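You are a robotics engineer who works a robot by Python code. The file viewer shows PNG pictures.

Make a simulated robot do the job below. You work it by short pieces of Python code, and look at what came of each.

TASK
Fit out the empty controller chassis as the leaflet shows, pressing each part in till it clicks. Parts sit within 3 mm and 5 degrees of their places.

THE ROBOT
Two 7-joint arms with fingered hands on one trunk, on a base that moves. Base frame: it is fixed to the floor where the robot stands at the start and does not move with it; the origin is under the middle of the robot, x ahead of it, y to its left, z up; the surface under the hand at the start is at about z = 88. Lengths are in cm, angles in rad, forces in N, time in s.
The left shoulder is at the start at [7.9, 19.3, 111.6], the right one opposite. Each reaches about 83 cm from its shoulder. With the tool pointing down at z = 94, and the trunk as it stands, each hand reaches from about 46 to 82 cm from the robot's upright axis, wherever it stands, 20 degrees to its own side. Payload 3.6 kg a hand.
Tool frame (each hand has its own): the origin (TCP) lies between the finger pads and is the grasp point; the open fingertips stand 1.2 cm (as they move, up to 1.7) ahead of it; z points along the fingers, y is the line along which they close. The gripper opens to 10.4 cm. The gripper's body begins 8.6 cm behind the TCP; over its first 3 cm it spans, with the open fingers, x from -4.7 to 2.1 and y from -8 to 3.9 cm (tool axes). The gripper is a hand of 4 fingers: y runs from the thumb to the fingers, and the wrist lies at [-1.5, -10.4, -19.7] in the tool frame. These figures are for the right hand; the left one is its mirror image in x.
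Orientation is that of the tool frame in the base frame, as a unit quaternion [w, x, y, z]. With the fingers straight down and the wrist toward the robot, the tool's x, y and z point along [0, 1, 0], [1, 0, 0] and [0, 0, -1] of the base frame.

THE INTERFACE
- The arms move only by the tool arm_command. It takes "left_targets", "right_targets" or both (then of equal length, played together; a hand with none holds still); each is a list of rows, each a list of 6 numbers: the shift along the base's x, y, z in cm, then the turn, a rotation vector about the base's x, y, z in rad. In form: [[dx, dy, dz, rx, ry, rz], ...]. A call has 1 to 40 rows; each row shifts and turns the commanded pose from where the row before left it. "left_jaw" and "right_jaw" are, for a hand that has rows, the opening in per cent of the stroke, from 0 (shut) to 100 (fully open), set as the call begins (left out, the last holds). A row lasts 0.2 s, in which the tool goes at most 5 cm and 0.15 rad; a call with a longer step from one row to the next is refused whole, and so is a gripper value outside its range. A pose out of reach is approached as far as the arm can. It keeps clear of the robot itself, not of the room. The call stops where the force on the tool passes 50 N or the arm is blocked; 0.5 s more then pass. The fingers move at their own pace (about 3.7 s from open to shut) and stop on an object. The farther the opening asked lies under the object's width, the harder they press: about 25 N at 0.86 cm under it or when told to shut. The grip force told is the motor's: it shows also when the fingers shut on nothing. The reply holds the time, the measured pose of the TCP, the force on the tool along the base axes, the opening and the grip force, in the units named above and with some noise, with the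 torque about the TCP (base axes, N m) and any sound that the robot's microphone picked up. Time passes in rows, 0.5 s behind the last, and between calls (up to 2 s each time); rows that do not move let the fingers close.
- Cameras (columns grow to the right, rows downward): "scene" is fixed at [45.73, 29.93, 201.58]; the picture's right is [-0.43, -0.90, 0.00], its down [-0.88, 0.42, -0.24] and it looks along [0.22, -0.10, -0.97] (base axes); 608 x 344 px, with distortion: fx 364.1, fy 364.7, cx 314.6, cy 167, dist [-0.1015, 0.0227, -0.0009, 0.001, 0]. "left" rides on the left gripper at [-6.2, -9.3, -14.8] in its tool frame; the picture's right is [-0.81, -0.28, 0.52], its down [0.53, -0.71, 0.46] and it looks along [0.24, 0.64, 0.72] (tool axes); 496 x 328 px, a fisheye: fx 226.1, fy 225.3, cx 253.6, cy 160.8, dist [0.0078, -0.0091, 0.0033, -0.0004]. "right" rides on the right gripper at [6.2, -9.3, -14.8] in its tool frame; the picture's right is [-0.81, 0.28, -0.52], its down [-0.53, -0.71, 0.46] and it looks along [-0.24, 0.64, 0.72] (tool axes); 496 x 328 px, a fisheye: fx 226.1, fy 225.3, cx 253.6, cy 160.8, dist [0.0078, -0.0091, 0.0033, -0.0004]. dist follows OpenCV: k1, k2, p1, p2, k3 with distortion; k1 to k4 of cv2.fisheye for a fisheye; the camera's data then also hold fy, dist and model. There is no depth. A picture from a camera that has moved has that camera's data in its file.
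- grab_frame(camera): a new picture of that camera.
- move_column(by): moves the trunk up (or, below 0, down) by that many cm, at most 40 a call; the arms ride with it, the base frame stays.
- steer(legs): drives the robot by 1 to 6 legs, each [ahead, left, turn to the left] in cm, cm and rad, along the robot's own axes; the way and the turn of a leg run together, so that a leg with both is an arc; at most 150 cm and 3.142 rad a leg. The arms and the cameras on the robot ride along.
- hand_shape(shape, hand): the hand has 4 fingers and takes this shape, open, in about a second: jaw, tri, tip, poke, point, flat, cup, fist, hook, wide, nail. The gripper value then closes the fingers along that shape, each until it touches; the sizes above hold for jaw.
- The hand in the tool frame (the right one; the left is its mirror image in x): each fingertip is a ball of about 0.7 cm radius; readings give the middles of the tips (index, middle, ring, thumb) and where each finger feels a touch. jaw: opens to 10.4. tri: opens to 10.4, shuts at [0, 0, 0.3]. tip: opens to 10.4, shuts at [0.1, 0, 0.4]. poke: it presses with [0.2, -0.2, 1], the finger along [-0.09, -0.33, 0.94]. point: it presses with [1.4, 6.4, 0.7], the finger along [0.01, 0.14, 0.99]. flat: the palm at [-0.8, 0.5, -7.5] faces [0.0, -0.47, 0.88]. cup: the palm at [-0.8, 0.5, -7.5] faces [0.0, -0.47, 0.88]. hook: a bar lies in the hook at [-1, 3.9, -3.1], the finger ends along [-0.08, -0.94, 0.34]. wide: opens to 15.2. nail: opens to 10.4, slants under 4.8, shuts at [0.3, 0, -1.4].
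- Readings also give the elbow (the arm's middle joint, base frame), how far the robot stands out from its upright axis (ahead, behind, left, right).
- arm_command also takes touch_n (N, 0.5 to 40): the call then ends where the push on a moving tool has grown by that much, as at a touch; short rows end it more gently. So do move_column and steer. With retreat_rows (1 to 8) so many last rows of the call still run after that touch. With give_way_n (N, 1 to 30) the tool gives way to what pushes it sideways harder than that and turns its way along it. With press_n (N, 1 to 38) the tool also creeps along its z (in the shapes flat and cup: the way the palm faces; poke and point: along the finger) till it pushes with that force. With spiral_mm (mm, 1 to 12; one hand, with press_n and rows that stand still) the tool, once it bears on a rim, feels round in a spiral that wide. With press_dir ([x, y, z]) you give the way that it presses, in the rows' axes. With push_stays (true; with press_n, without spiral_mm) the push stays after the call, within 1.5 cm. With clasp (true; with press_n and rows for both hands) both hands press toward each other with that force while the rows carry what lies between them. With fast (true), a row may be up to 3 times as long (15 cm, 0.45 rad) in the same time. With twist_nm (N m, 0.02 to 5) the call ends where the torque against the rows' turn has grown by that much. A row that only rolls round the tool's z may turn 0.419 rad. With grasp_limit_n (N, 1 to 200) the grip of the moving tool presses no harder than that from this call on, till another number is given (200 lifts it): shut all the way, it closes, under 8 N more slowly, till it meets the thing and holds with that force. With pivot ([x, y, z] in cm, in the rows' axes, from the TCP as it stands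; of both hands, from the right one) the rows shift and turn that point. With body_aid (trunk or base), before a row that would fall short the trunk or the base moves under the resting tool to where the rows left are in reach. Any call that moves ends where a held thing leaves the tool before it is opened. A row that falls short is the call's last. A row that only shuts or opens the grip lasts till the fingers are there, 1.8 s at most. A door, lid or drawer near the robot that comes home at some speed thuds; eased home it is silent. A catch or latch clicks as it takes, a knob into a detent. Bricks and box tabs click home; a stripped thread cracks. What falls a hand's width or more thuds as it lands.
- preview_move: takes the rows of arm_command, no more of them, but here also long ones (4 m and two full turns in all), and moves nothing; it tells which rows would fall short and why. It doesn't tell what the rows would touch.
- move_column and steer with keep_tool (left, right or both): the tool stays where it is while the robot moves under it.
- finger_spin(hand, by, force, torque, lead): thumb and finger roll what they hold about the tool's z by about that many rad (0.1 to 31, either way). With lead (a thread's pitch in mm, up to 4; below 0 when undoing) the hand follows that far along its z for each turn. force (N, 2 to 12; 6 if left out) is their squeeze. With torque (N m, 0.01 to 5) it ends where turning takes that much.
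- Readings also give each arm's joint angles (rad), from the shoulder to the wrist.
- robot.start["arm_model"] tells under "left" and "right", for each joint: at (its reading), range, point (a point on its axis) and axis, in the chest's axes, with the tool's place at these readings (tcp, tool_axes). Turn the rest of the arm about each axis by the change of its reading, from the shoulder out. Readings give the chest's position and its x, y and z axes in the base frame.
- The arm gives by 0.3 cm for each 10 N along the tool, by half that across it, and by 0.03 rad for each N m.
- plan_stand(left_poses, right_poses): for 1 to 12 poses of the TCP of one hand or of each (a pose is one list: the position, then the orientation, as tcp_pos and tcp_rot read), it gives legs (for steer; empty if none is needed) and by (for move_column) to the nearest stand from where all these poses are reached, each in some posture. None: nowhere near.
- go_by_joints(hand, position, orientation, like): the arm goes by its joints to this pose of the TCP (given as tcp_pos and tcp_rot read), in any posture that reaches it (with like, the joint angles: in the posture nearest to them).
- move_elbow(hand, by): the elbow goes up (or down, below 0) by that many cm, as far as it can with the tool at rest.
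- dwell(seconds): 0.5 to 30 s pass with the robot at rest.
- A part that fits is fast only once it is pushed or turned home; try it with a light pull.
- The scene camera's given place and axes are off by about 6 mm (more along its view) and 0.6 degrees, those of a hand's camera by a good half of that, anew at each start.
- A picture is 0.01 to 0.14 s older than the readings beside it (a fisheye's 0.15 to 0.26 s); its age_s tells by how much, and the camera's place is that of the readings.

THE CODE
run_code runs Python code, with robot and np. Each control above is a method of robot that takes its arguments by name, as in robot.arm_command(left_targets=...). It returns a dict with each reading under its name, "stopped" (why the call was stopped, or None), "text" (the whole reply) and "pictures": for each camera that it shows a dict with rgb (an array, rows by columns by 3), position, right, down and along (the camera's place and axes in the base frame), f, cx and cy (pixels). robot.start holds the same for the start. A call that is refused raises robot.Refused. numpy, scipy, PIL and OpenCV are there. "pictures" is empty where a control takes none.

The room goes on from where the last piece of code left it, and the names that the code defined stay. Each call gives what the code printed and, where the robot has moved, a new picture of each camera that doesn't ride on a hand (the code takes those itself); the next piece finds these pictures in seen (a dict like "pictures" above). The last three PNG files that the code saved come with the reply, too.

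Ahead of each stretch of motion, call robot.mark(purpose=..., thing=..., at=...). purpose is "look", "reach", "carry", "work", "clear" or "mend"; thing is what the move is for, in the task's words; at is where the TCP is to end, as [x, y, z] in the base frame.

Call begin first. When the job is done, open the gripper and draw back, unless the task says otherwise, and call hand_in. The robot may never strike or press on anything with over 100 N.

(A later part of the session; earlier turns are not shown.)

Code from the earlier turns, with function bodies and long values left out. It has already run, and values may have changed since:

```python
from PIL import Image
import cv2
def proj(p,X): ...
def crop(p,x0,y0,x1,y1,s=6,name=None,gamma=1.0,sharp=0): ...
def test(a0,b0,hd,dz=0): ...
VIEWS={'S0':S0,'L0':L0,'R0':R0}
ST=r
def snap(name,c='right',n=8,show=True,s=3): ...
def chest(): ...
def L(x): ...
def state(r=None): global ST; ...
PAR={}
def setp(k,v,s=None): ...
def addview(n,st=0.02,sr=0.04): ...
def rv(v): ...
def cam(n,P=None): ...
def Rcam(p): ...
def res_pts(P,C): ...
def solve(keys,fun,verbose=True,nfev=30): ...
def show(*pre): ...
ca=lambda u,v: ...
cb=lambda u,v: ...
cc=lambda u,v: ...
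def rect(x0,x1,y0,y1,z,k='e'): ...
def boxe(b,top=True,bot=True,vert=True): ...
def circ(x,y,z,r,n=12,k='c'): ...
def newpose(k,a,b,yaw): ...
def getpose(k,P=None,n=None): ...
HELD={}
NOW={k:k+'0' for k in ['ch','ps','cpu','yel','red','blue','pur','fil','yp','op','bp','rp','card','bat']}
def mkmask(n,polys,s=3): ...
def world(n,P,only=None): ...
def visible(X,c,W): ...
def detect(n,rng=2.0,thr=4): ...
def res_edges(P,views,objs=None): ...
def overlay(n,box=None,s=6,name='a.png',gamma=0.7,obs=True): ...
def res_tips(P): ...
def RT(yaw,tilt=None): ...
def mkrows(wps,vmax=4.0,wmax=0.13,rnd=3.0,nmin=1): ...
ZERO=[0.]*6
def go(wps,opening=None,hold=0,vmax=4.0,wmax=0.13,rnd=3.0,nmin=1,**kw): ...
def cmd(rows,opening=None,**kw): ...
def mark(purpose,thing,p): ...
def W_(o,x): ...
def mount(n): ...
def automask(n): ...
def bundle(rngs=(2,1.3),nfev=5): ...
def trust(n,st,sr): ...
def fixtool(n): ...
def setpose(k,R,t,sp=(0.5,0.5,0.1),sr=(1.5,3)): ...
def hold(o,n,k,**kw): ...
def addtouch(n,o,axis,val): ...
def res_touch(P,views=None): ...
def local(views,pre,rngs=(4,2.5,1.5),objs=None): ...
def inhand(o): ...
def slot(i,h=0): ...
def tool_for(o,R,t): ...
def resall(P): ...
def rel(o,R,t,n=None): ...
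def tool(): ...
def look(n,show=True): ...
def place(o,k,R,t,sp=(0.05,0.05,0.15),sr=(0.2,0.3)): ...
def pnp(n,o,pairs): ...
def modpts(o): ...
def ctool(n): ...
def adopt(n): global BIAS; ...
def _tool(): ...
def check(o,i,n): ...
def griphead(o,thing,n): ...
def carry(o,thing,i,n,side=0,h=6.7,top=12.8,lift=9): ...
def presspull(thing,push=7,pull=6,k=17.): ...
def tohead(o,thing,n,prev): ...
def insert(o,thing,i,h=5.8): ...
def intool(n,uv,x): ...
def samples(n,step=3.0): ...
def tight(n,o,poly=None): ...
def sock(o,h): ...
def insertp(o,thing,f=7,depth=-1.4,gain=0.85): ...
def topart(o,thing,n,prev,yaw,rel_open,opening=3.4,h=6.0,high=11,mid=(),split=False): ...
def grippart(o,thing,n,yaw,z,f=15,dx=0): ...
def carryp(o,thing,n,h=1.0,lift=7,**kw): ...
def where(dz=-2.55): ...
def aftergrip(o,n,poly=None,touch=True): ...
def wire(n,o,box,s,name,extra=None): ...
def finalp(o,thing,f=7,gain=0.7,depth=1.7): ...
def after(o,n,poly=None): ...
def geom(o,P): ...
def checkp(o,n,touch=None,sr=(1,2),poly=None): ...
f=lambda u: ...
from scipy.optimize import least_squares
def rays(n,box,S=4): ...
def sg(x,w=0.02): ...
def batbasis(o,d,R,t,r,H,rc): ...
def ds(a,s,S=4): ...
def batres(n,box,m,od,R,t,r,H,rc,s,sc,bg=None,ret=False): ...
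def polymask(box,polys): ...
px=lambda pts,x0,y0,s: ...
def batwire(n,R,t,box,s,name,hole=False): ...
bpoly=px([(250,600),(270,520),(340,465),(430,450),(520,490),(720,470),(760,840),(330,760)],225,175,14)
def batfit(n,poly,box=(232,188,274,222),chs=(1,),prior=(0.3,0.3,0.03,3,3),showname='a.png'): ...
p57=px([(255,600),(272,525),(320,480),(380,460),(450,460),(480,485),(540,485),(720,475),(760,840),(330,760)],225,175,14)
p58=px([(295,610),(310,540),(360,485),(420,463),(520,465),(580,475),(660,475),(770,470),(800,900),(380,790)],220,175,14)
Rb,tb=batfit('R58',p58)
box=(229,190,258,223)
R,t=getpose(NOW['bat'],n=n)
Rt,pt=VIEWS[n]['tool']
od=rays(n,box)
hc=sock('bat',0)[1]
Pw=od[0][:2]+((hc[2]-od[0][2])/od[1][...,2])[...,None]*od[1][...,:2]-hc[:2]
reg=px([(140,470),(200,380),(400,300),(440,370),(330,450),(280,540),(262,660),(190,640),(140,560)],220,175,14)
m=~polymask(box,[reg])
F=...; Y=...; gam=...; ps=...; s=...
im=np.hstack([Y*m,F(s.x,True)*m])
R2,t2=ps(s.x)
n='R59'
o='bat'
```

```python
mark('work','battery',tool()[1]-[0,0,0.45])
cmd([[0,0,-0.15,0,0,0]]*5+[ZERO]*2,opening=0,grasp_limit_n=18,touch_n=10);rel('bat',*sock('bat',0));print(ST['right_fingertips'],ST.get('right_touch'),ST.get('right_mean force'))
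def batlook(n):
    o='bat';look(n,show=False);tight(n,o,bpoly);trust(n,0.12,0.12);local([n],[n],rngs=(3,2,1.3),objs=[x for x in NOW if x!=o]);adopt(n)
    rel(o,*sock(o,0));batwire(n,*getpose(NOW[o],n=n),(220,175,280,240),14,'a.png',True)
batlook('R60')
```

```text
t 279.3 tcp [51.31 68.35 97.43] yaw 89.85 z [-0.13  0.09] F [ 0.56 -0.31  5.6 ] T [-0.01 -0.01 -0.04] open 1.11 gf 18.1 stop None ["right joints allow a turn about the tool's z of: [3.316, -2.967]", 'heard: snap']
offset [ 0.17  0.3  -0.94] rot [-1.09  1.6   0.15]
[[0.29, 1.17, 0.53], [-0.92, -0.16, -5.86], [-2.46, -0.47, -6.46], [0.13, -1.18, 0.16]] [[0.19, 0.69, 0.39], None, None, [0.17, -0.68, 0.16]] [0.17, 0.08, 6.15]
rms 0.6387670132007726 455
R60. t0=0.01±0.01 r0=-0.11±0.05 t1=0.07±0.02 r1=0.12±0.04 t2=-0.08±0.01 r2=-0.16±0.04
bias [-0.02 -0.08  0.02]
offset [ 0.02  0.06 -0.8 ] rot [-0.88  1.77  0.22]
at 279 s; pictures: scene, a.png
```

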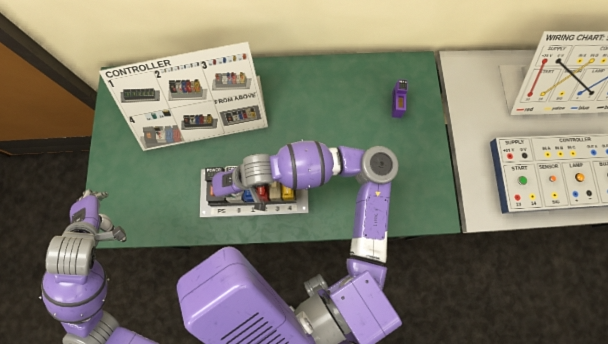

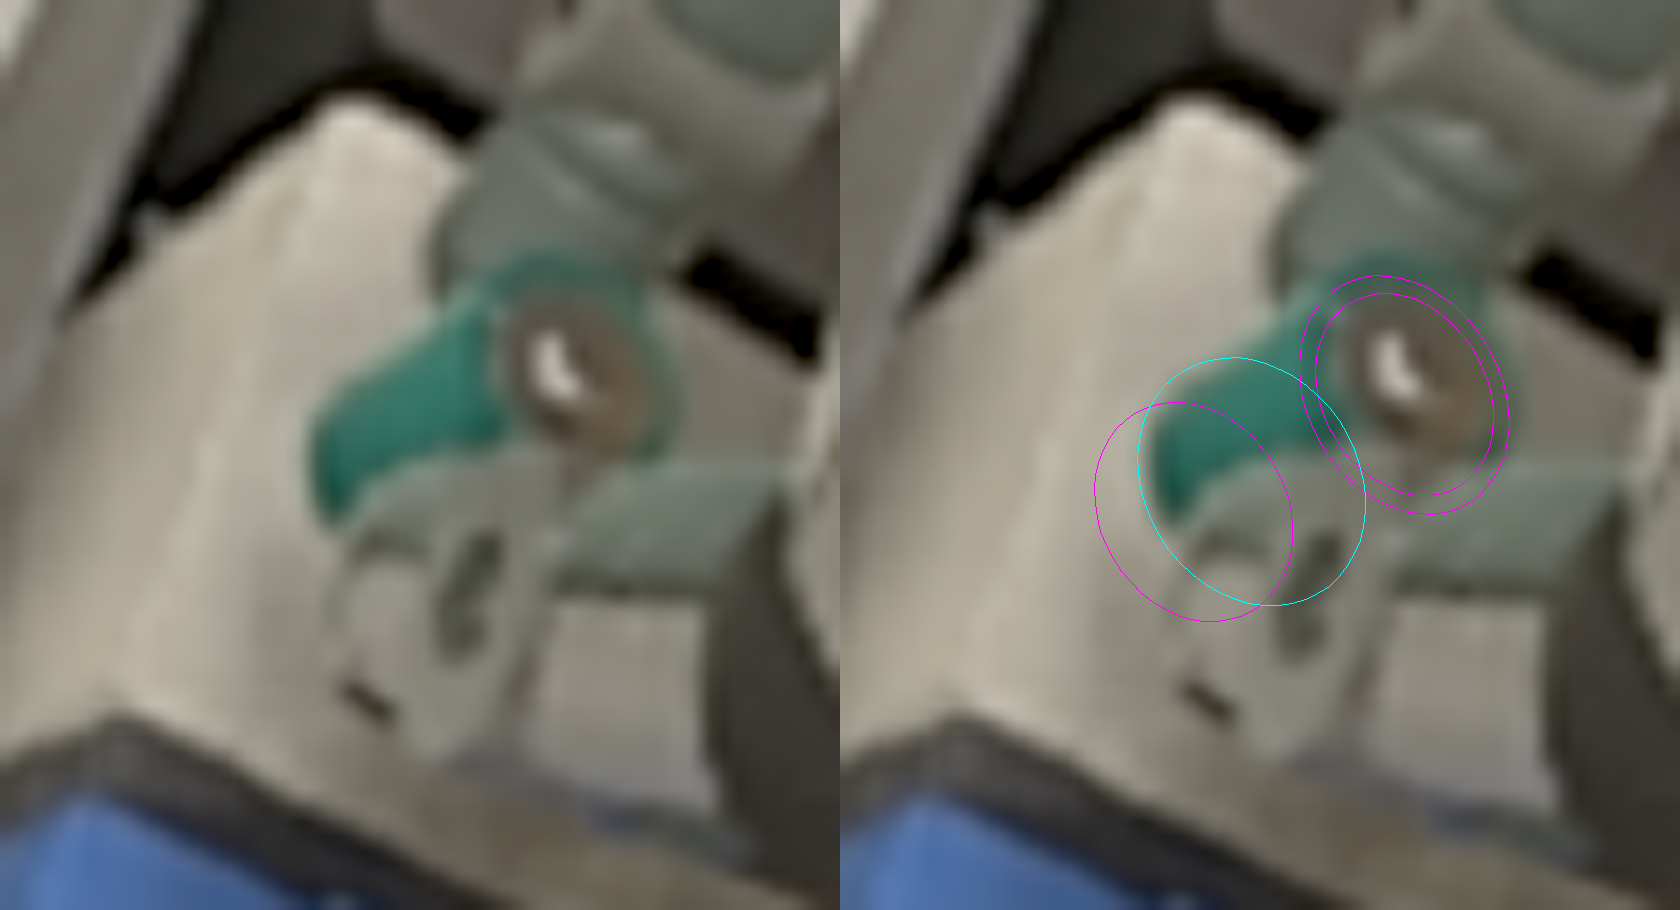

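```python
presspull('battery',push=6,pull=3)
batlook('R61')
```

```text
t 280.5 tcp [51.2  68.2  97.59] yaw 89.96 z [0. 0.] F [-0.5 -0.1 -1.6] T [-0.01 -0.01  0.01] open 1.11 gf 17.4 stop None ["right joints allow a turn about the tool's z of: [3.316, -2.967]"]
mean [0.38, 0.97, -1.59] [[0.23, 0.72, 0.38], None, None, [0.14, -0.69, 0.23]]
rms 0.619814156121757 452
R61. t0=0.07±0.01 r0=-0.11±0.05 t1=-0.01±0.02 r1=0.05±0.04 t2=-0.01±0.01 r2=-0.17±0.04
bias [0.01 0.04 0.05]
offset [ 0.03  0.04 -0.82] rot [-1.07  1.77  0.24]
at 281 s; pictures: scene, a.png
```

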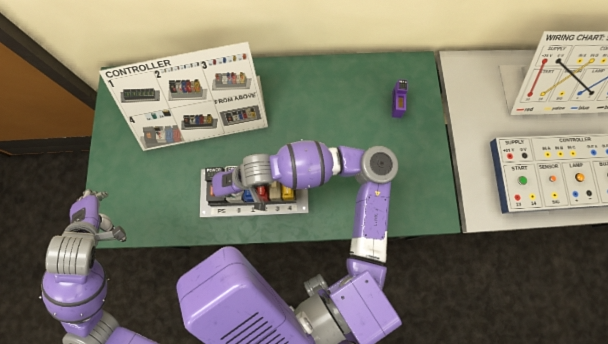

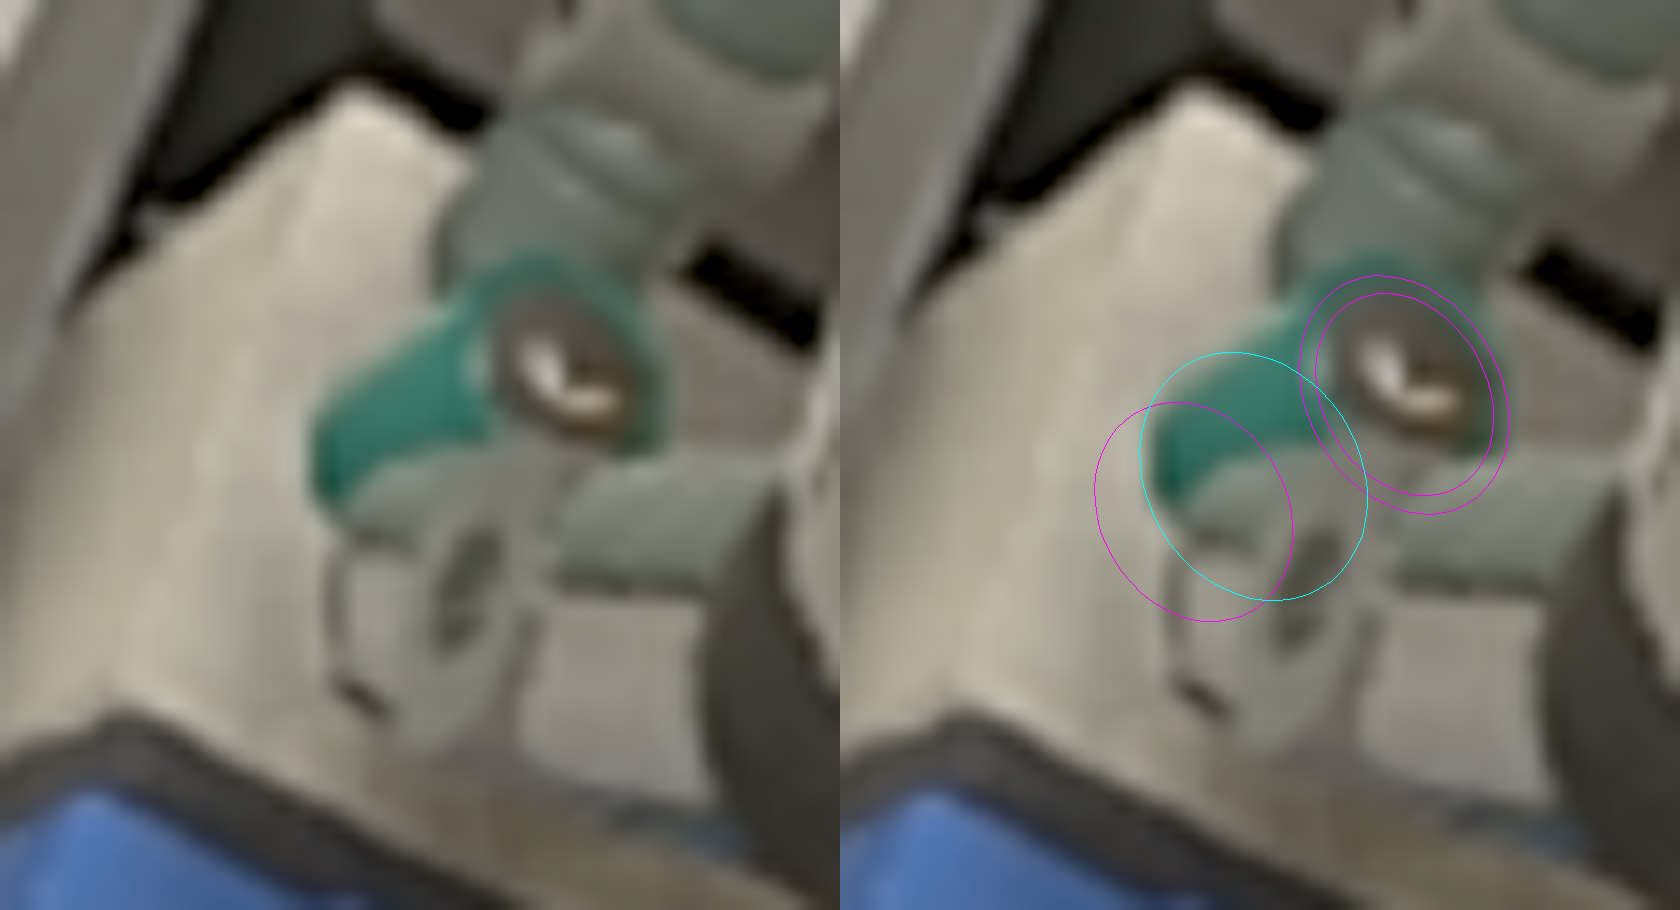

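```python
place('bat','bat1',*sock('bat',-0.8),sr=(0.3,0.1))
p0=tool()[1];pE=np.array([57.,54.,107.])
wps=[(p0+[0,0,6],None),(pE,RT(78))]
tx=robot.preview_move(right_targets=mkrows(wps,rnd=2))['text'];assert tx.startswith('every row is in reach'),tx
mark('clear','battery',pE)
cmd([ZERO],opening=2.4);print(ST['right_fingertips'],ST.get('right_touch'))
go(wps,rnd=2.0,hold=3)
n='R62';look(n,show=False);trust(n,0.12,0.12);local([n],[n],rngs=(3,2,1.3));adopt(n)
overlay(n,(110,40,290,240),6,'b.png',obs=False)
Image.fromarray(crop(VIEWS[n],110,40,290,240,6)).save('a.png')
```

```text
t 282.0 tcp [51.17 68.22 97.52] yaw 89.96 z [0. 0.] F [ 0.99  0.74 -0.2 ] T [ 0.01  0.01 -0.03] open 2.25 gf 0.0 stop None ["right joints allow a turn about the tool's z of: [3.316, -2.967]"]
[[0.05, 1.95, 0.38], [-0.87, -0.39, -5.08], [-2.5, -0.71, -5.58], [0.05, -1.98, 0.3]] None
t 284.4 tcp [ 57.05  53.86 107.27] yaw 78.00 z [-0.1  -0.12] F [-0.78 -0.22  1.1 ] T [-0.05 -0.04 -0.01] open 2.23 gf 0.1 stop None ["right joints allow a turn about the tool's z of: [3.142, -2.793]"]
rms 0.6284795723993928 618
R62. t0=0.09±0.03 r0=0.03±0.04 t1=-0.05±0.02 r1=0.06±0.05 t2=0.09±0.02 r2=-0.00±0.04
bias [ 0.07  0.1  -0.01]
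at 284 s; pictures: scene, b.png, a.png
```

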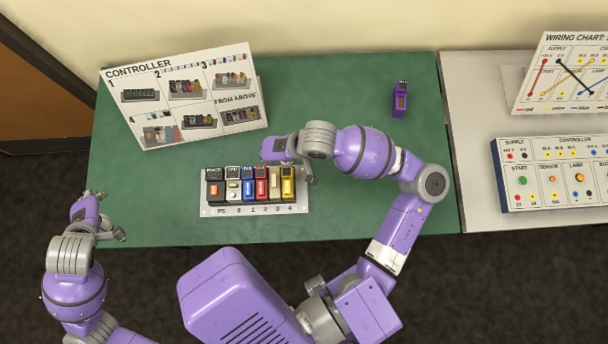

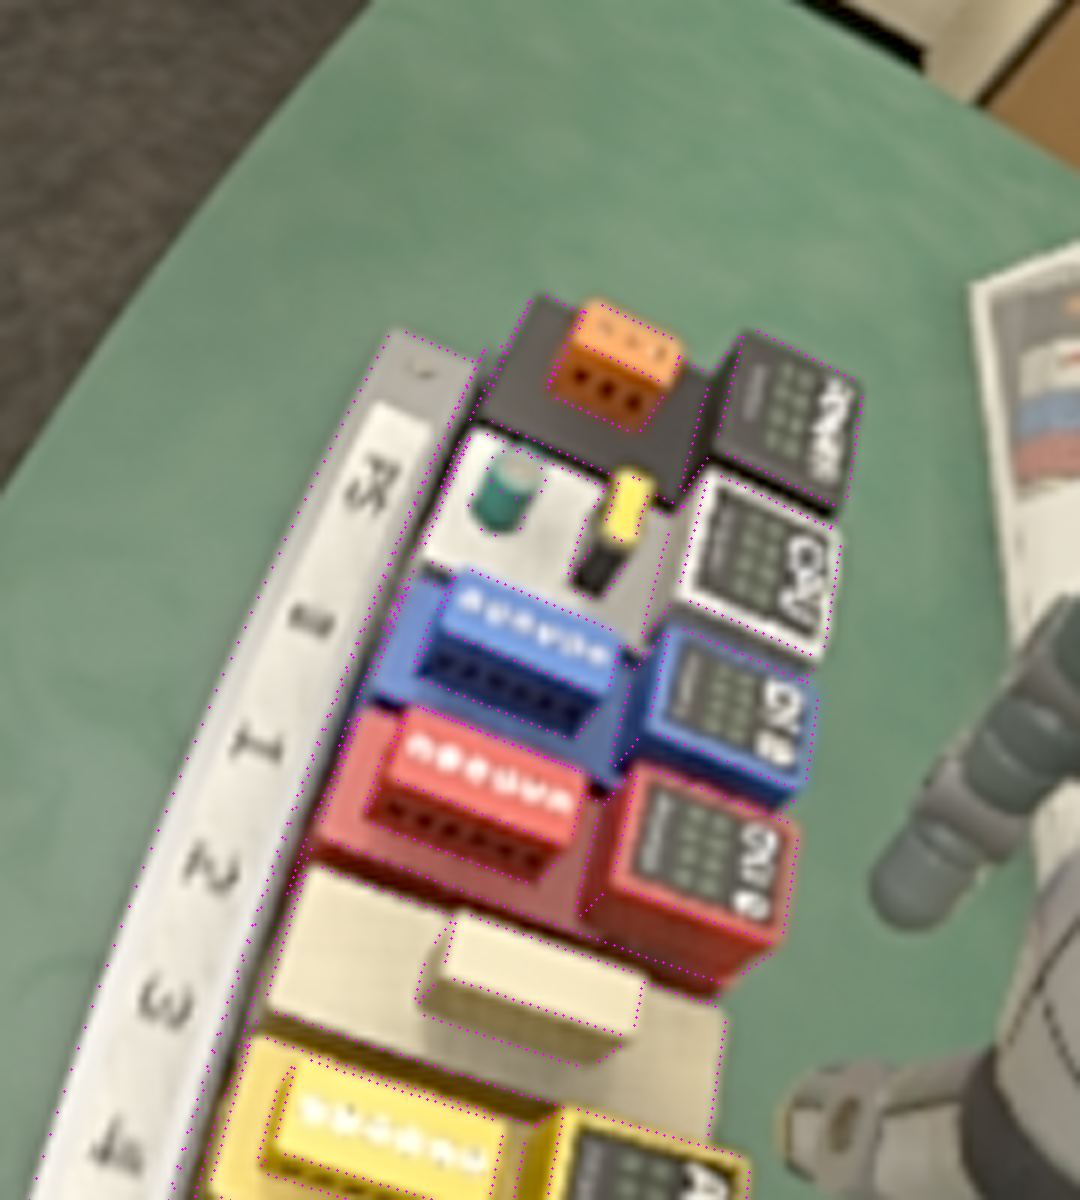

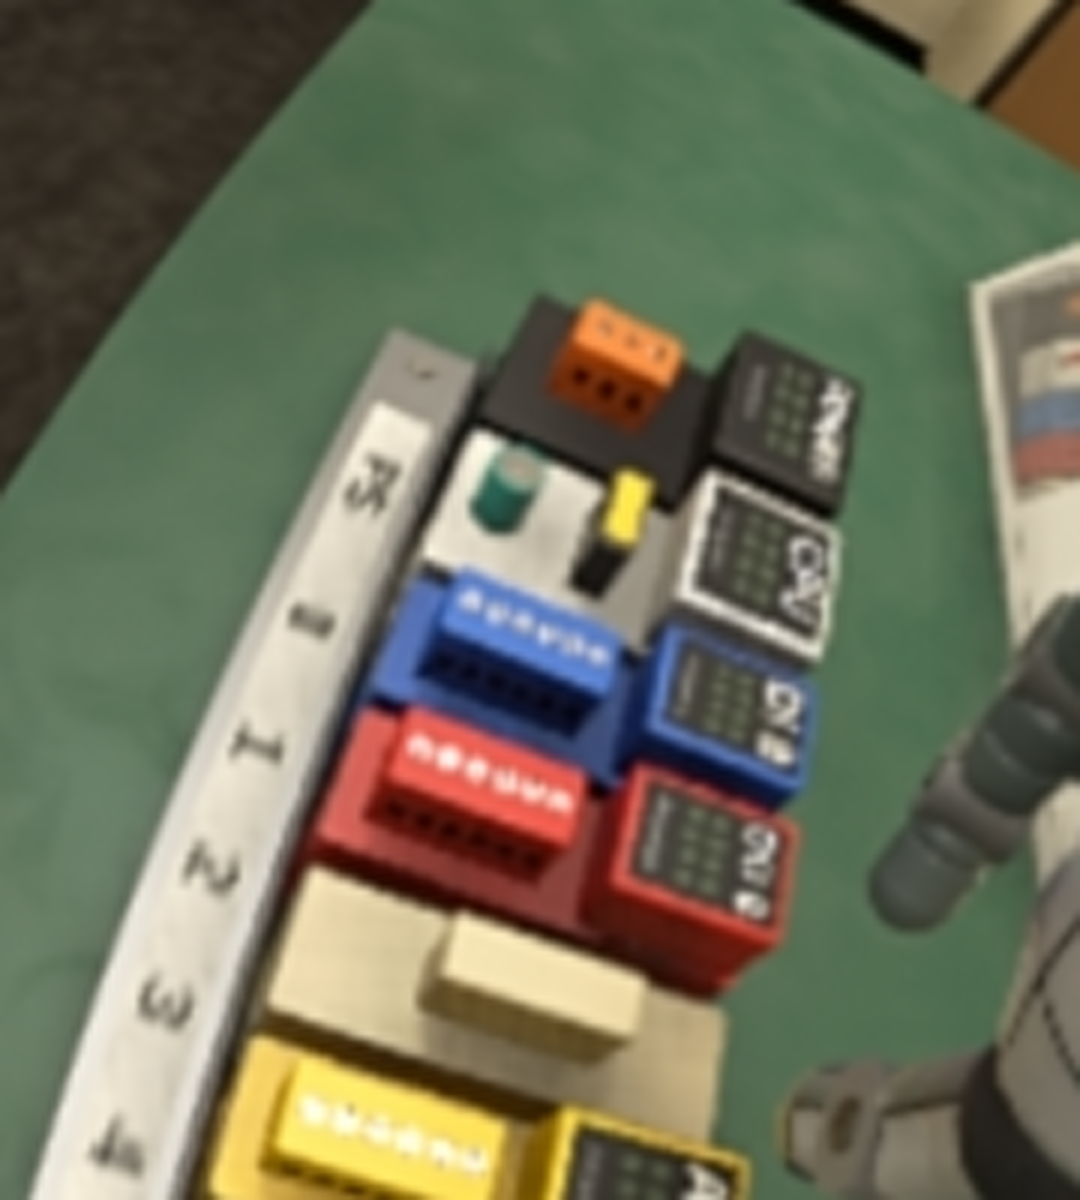

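```python
n='R62';PAR['D.btr']=0.66
for o in NOW:
    k=NOW[o]
    if k+'.z' not in PAR: print(o,'-');continue
    R,t=getpose(k,n=n);k2='chk'+o;setpose(k2,R,t,sp=(0.05,0.05,0.5),sr=(3,3));VIEWS[n]['objs'][o]=k2
    import io,contextlib
    with contextlib.redirect_stdout(io.StringIO()): local([n],[k2],rngs=(3,2,1.3),objs=[o])
    R2,t2=getpose(k2);print(o,'z',round(t2[2]-PAR['D.zt'],2),'moved',(t2-t).round(2),'tilt',round(PAR[k2+'.rx'],1),round(PAR[k2+'.ry'],1),'yaw',round(PAR[k2+'.yaw'],1));VIEWS[n]['objs'][o]=k
Image.fromarray(crop(VIEWS['R62'],0,0,496,328,3)).save('a.png')
sc=snap('Send','scene');Image.fromarray(crop(sc if isinstance(sc,dict) else seen['scene'],90,30,330,225,6)).save('b.png')
print([k for k in VIEWS if k[0]!='R'])
```

```text
ch -
ps z 1.56 moved [ 0.01  0.01 -0.05] tilt -0.1 -0.1 yaw -0.9
cpu z 1.91 moved [0.   0.03 0.24] tilt 1.5 -0.7 yaw -0.7
yel z 1.87 moved [-0.01 -0.01  0.22] tilt 0.3 -0.4 yaw 0.1
red z 1.98 moved [-0.01 -0.04  0.33] tilt 1.1 -0.9 yaw -0.2
blue z 2.05 moved [0.01 0.01 0.34] tilt 1.7 -1.0 yaw 0.3
pur -
fil z 1.55 moved [ 0.02  0.04 -0.1 ] tilt -0.1 0.2 yaw 0.3
yp z 7.47 moved [ 0.01 -0.01 -0.  ] tilt -0.5 -0.5 yaw -0.2
op z 7.54 moved [-0.01  0.    0.05] tilt 1.6 0.4 yaw -0.5
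bp z 7.45 moved [-0.    0.   -0.06] tilt -1.2 0.2 yaw 0.2
rp z 7.53 moved [-0.01  0.   -0.01] tilt 0.1 -0.7 yaw -0.1
card z 7.35 moved [-0.   0.   0.1] tilt 1.1 -0.7 yaw -90.6
bat z 7.69 moved [-0.    0.    0.34] tilt 1.2 -0.6 yaw -0.1
['S0', 'L0', 'S1', 'L1', 'S2', 'L2', 'S3', 'Send']
at 284 s; pictures: a.png, Send.png, b.png
```

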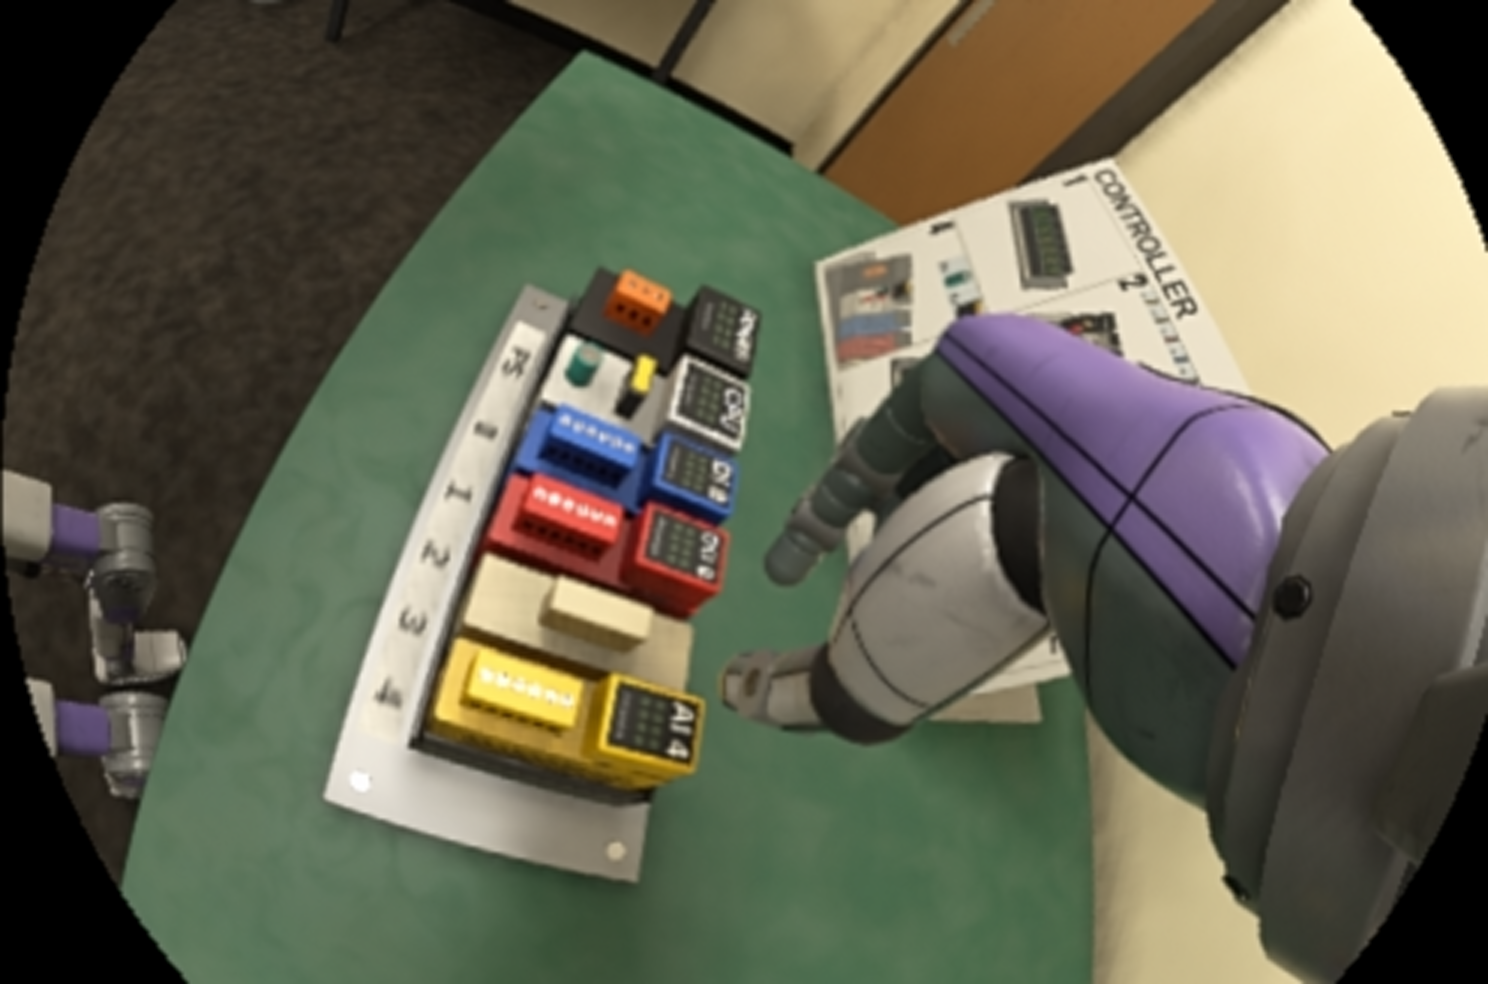

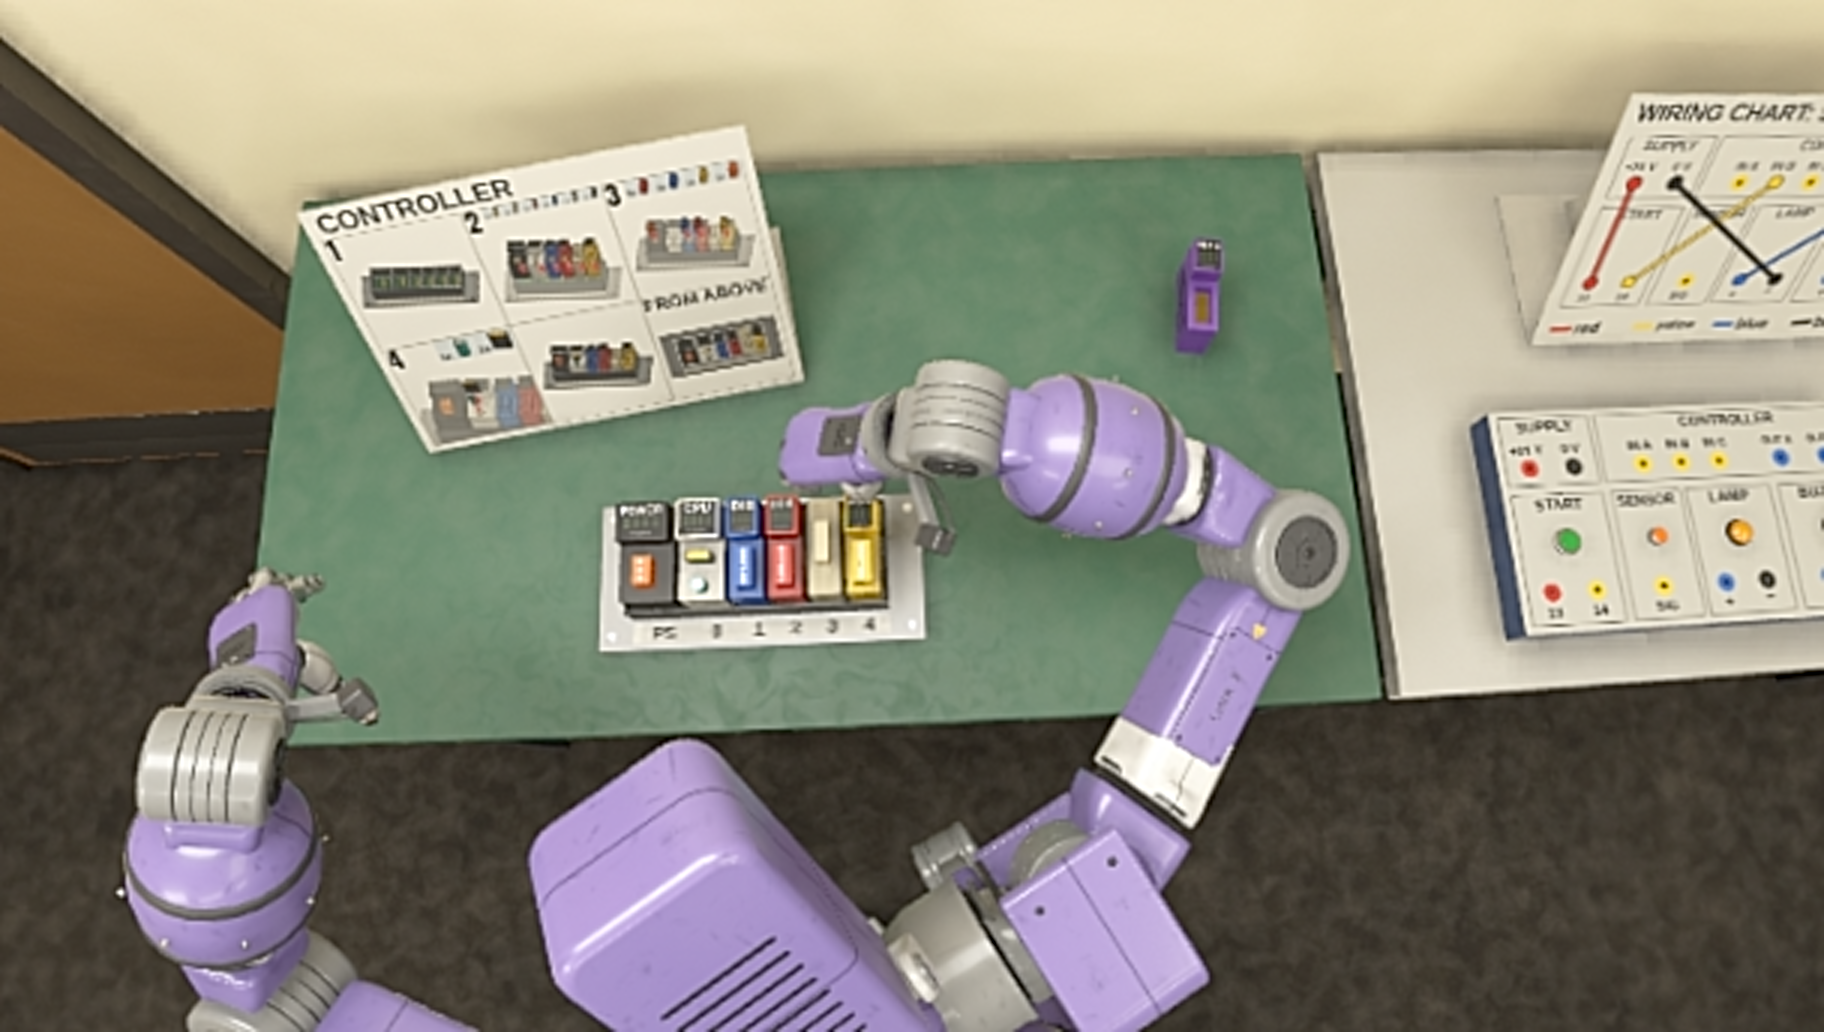

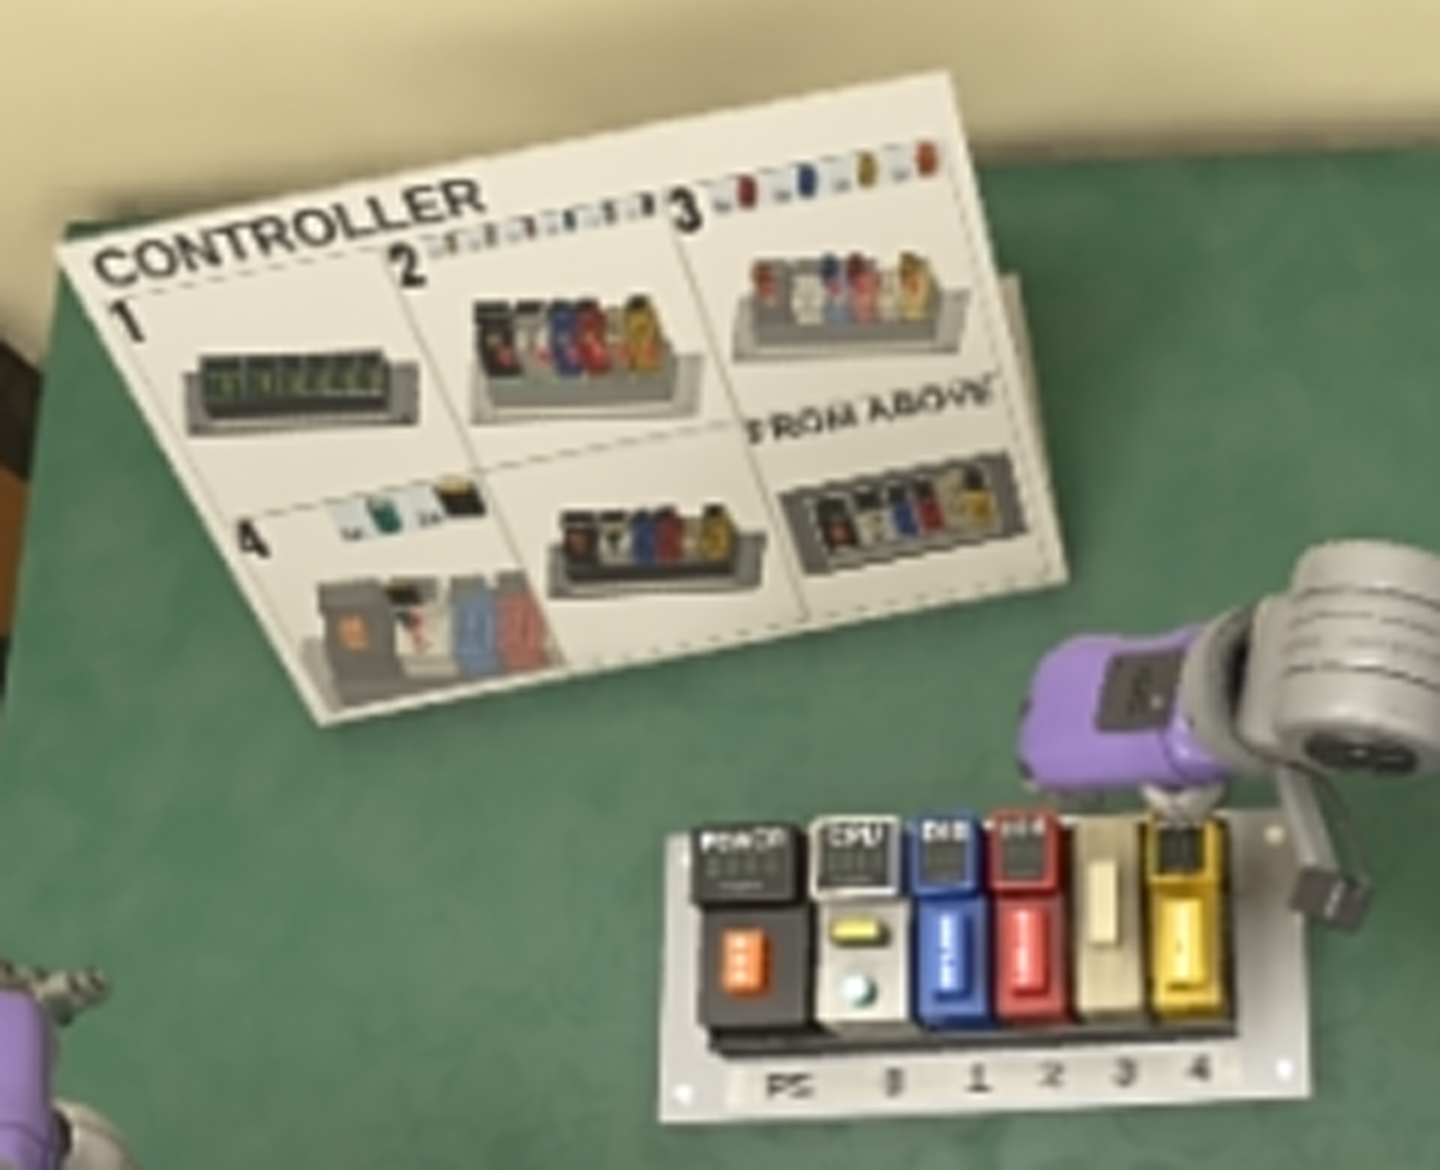

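```python
n='R62'
batwire(n,*getpose(NOW['bat'],n=n),(180,108,208,136),30,'a.png',True)
R2,t2=batfit(n,np.array([[0,0],[1,0],[1,1]]),box=(184,110,206,127),prior=(0.02,0.02,0.4,0.5,0.5),showname='c.png');print('battery vs hole',t2-sock('bat',0)[1])
vs=['R62','R61','R59','R58','R54']
for o in ['ps','cpu','blue','red','fil','yel','op','bp','rp','yp']:
    k=NOW[o];R,t=getpose(k,n=n);k2='chk'+o;setpose(k2,R,t,sp=(0.05,0.05,0.5),sr=(1,1));old={v:VIEWS[v]['objs'][o] for v in vs}
    for v in vs: VIEWS[v]['objs'][o]=k2
    with contextlib.redirect_stdout(io.StringIO()): local(vs,[k2],rngs=(3,2,1.3),objs=[o])
    R2,t2=getpose(k2);print(o,'z',round(t2[2]-PAR['D.zt'],2),'moved',(t2-t).round(2),'tilt',round(PAR[k2+'.rx'],1),round(PAR[k2+'.ry'],1),'yaw',round(PAR[k2+'.yaw'],1))
    for v in vs: VIEWS[v]['objs'][o]=old[v]
```

```text
R62 [-0.02  0.   -0.23 -0.08 -0.2 ] [0.01 0.02 0.03 0.5  0.48] rms 1.911415047645216
base in tool [ 8.77 12.64 11.78] grip pt [ 8.78 12.63  9.78]
battery vs hole [ 0.03  0.   -0.57]
ps z 1.58 moved [-0.06  0.01 -0.03] tilt 0.1 0.5 yaw 0.3
cpu z 1.64 moved [ 0.06  0.06 -0.02] tilt 0.3 -0.4 yaw -0.0
blue z 1.65 moved [ 0.12  0.02 -0.06] tilt 0.0 -0.8 yaw 0.2
red z 1.64 moved [ 0.09 -0.06 -0.02] tilt -0.4 -0.8 yaw -0.2
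fil z 1.73 moved [-0.03 -0.05  0.09] tilt -0.2 0.2 yaw 0.5
yel z 1.86 moved [-0.01 -0.02  0.21] tilt 0.3 -0.4 yaw 0.1
op z 7.5 moved [ 0.   -0.01  0.01] tilt 0.4 0.3 yaw 0.5
bp z 7.49 moved [ 0.05  0.03 -0.02] tilt -0.6 -0.3 yaw -0.2
rp z 7.59 moved [-0.03 -0.01  0.05] tilt 0.5 0.3 yaw 1.0
yp z 7.47 moved [ 0.01 -0.01 -0.01] tilt -0.3 -0.2 yaw 0.0
at 284 s; pictures: a.png, c.png
```

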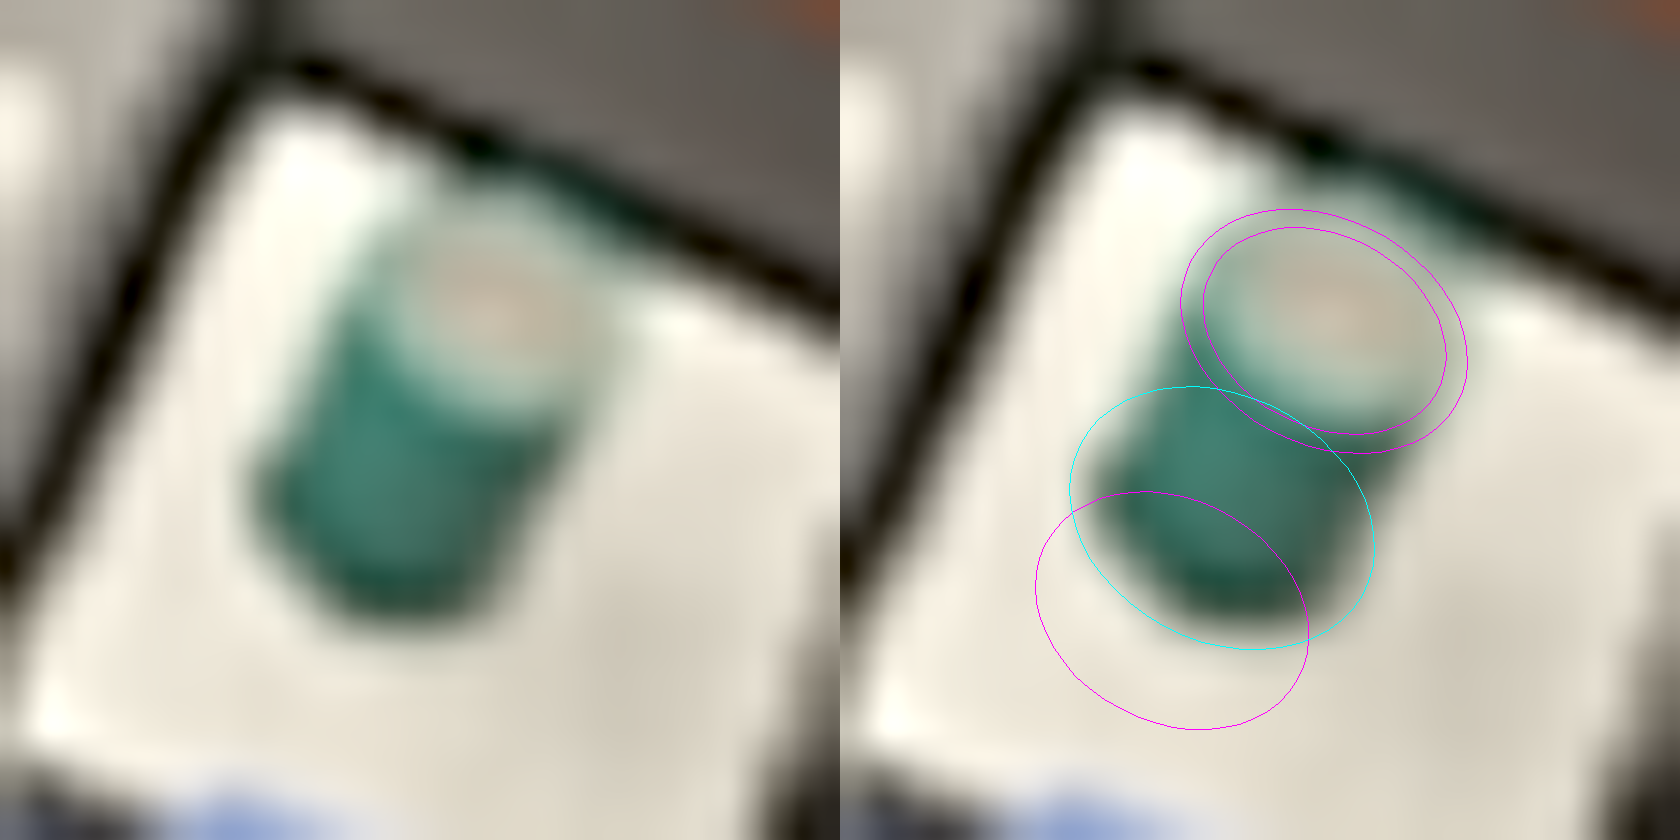

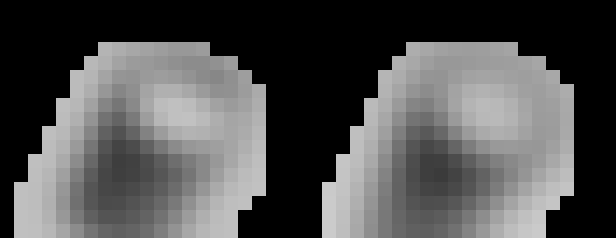

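```python
pE=np.array([54.,34.,107.]);wps=[(pE,RT(60))]
tx=robot.preview_move(right_targets=mkrows(wps))['text'];assert tx.startswith('every row is in reach'),tx
mark('clear','controller chassis',pE)
go(wps,opening=10.4,hold=3)
n='R63';look(n,show=False);trust(n,0.12,0.12);local([n],[n],rngs=(3,2,1.3));adopt(n)
vs=['R62','R63']
for o in ['ps','cpu','blue','red','fil','yel','op','bp','rp','yp','card']:
    k=NOW[o];R,t=getpose(k,n=n);k2='chk'+o;setpose(k2,R,t,sp=(0.05,0.05,0.5),sr=(1,1));old={v:VIEWS[v]['objs'][o] for v in vs}
    for v in vs: VIEWS[v]['objs'][o]=k2
    with contextlib.redirect_stdout(io.StringIO()): local(vs,[k2],rngs=(2,1.3),objs=[o])
    R2,t2=getpose(k2);print(o,'z',round(t2[2]-PAR['D.zt'],2),'moved',(t2-t).round(2),'tilt',round(PAR[k2+'.rx'],1),round(PAR[k2+'.ry'],1),'yaw',round(PAR[k2+'.yaw'],1))
    for v in vs: VIEWS[v]['objs'][o]=old[v]
u=proj(cam(n),W_('red',[0,0,5]))[0].astype(int);bx=(u[0]-55,max(0,u[1]-45),u[0]+55,u[1]+65)
overlay(n,bx,9,'b.png',obs=False);Image.fromarray(crop(VIEWS[n],*bx,9)).save('a.png')
print(ST['right_opening'],ST.get('right_touch'))
```

```text
t 286.7 tcp [ 53.9   34.16 106.95] yaw 60.34 z [0.36 0.21] F [-0.99 -0.74 -0.2 ] T [-0.01 -0.   -0.02] open 10.2 gf 0.1 stop None ["right joints allow a turn about the tool's z of: [1.222, -1.571]"]
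rms 0.6906317419381857 425
R63. t0=0.10±0.04 r0=-0.01±0.05 t1=0.02±0.03 r1=0.08±0.06 t2=-0.00±0.02 r2=-0.04±0.03
bias [ 0.06 -0.03  0.03]
ps z 1.62 moved [0.01 0.01 0.01] tilt 0.3 -0.3 yaw -0.4
cpu z 1.87 moved [0.   0.02 0.2 ] tilt 1.3 -0.6 yaw -0.6
blue z 1.76 moved [0.01 0.05 0.06] tilt 0.7 -0.3 yaw 0.4
red z 1.7 moved [0.02 0.02 0.05] tilt 0.5 -0.5 yaw -0.1
fil z 1.61 moved [ 0.02  0.03 -0.04] tilt 0.0 0.1 yaw 0.3
yel z 1.62 moved [ 0.01  0.01 -0.03] tilt 0.1 -0.0 yaw 0.1
op z 7.52 moved [ 0.   -0.    0.03] tilt 0.9 0.2 yaw 0.1
bp z 7.51 moved [-0.01  0.01  0.  ] tilt -0.1 0.1 yaw 0.2
rp z 7.54 moved [-0.01  0.02  0.  ] tilt 0.6 -0.5 yaw -0.0
yp z 7.52 moved [-0.01  0.    0.05] tilt 0.1 -0.1 yaw -0.0
card z 7.28 moved [-0.01  0.01  0.03] tilt 0.3 -0.2 yaw -90.4
10.2 None
at 287 s; pictures: scene, b.png, a.png
```

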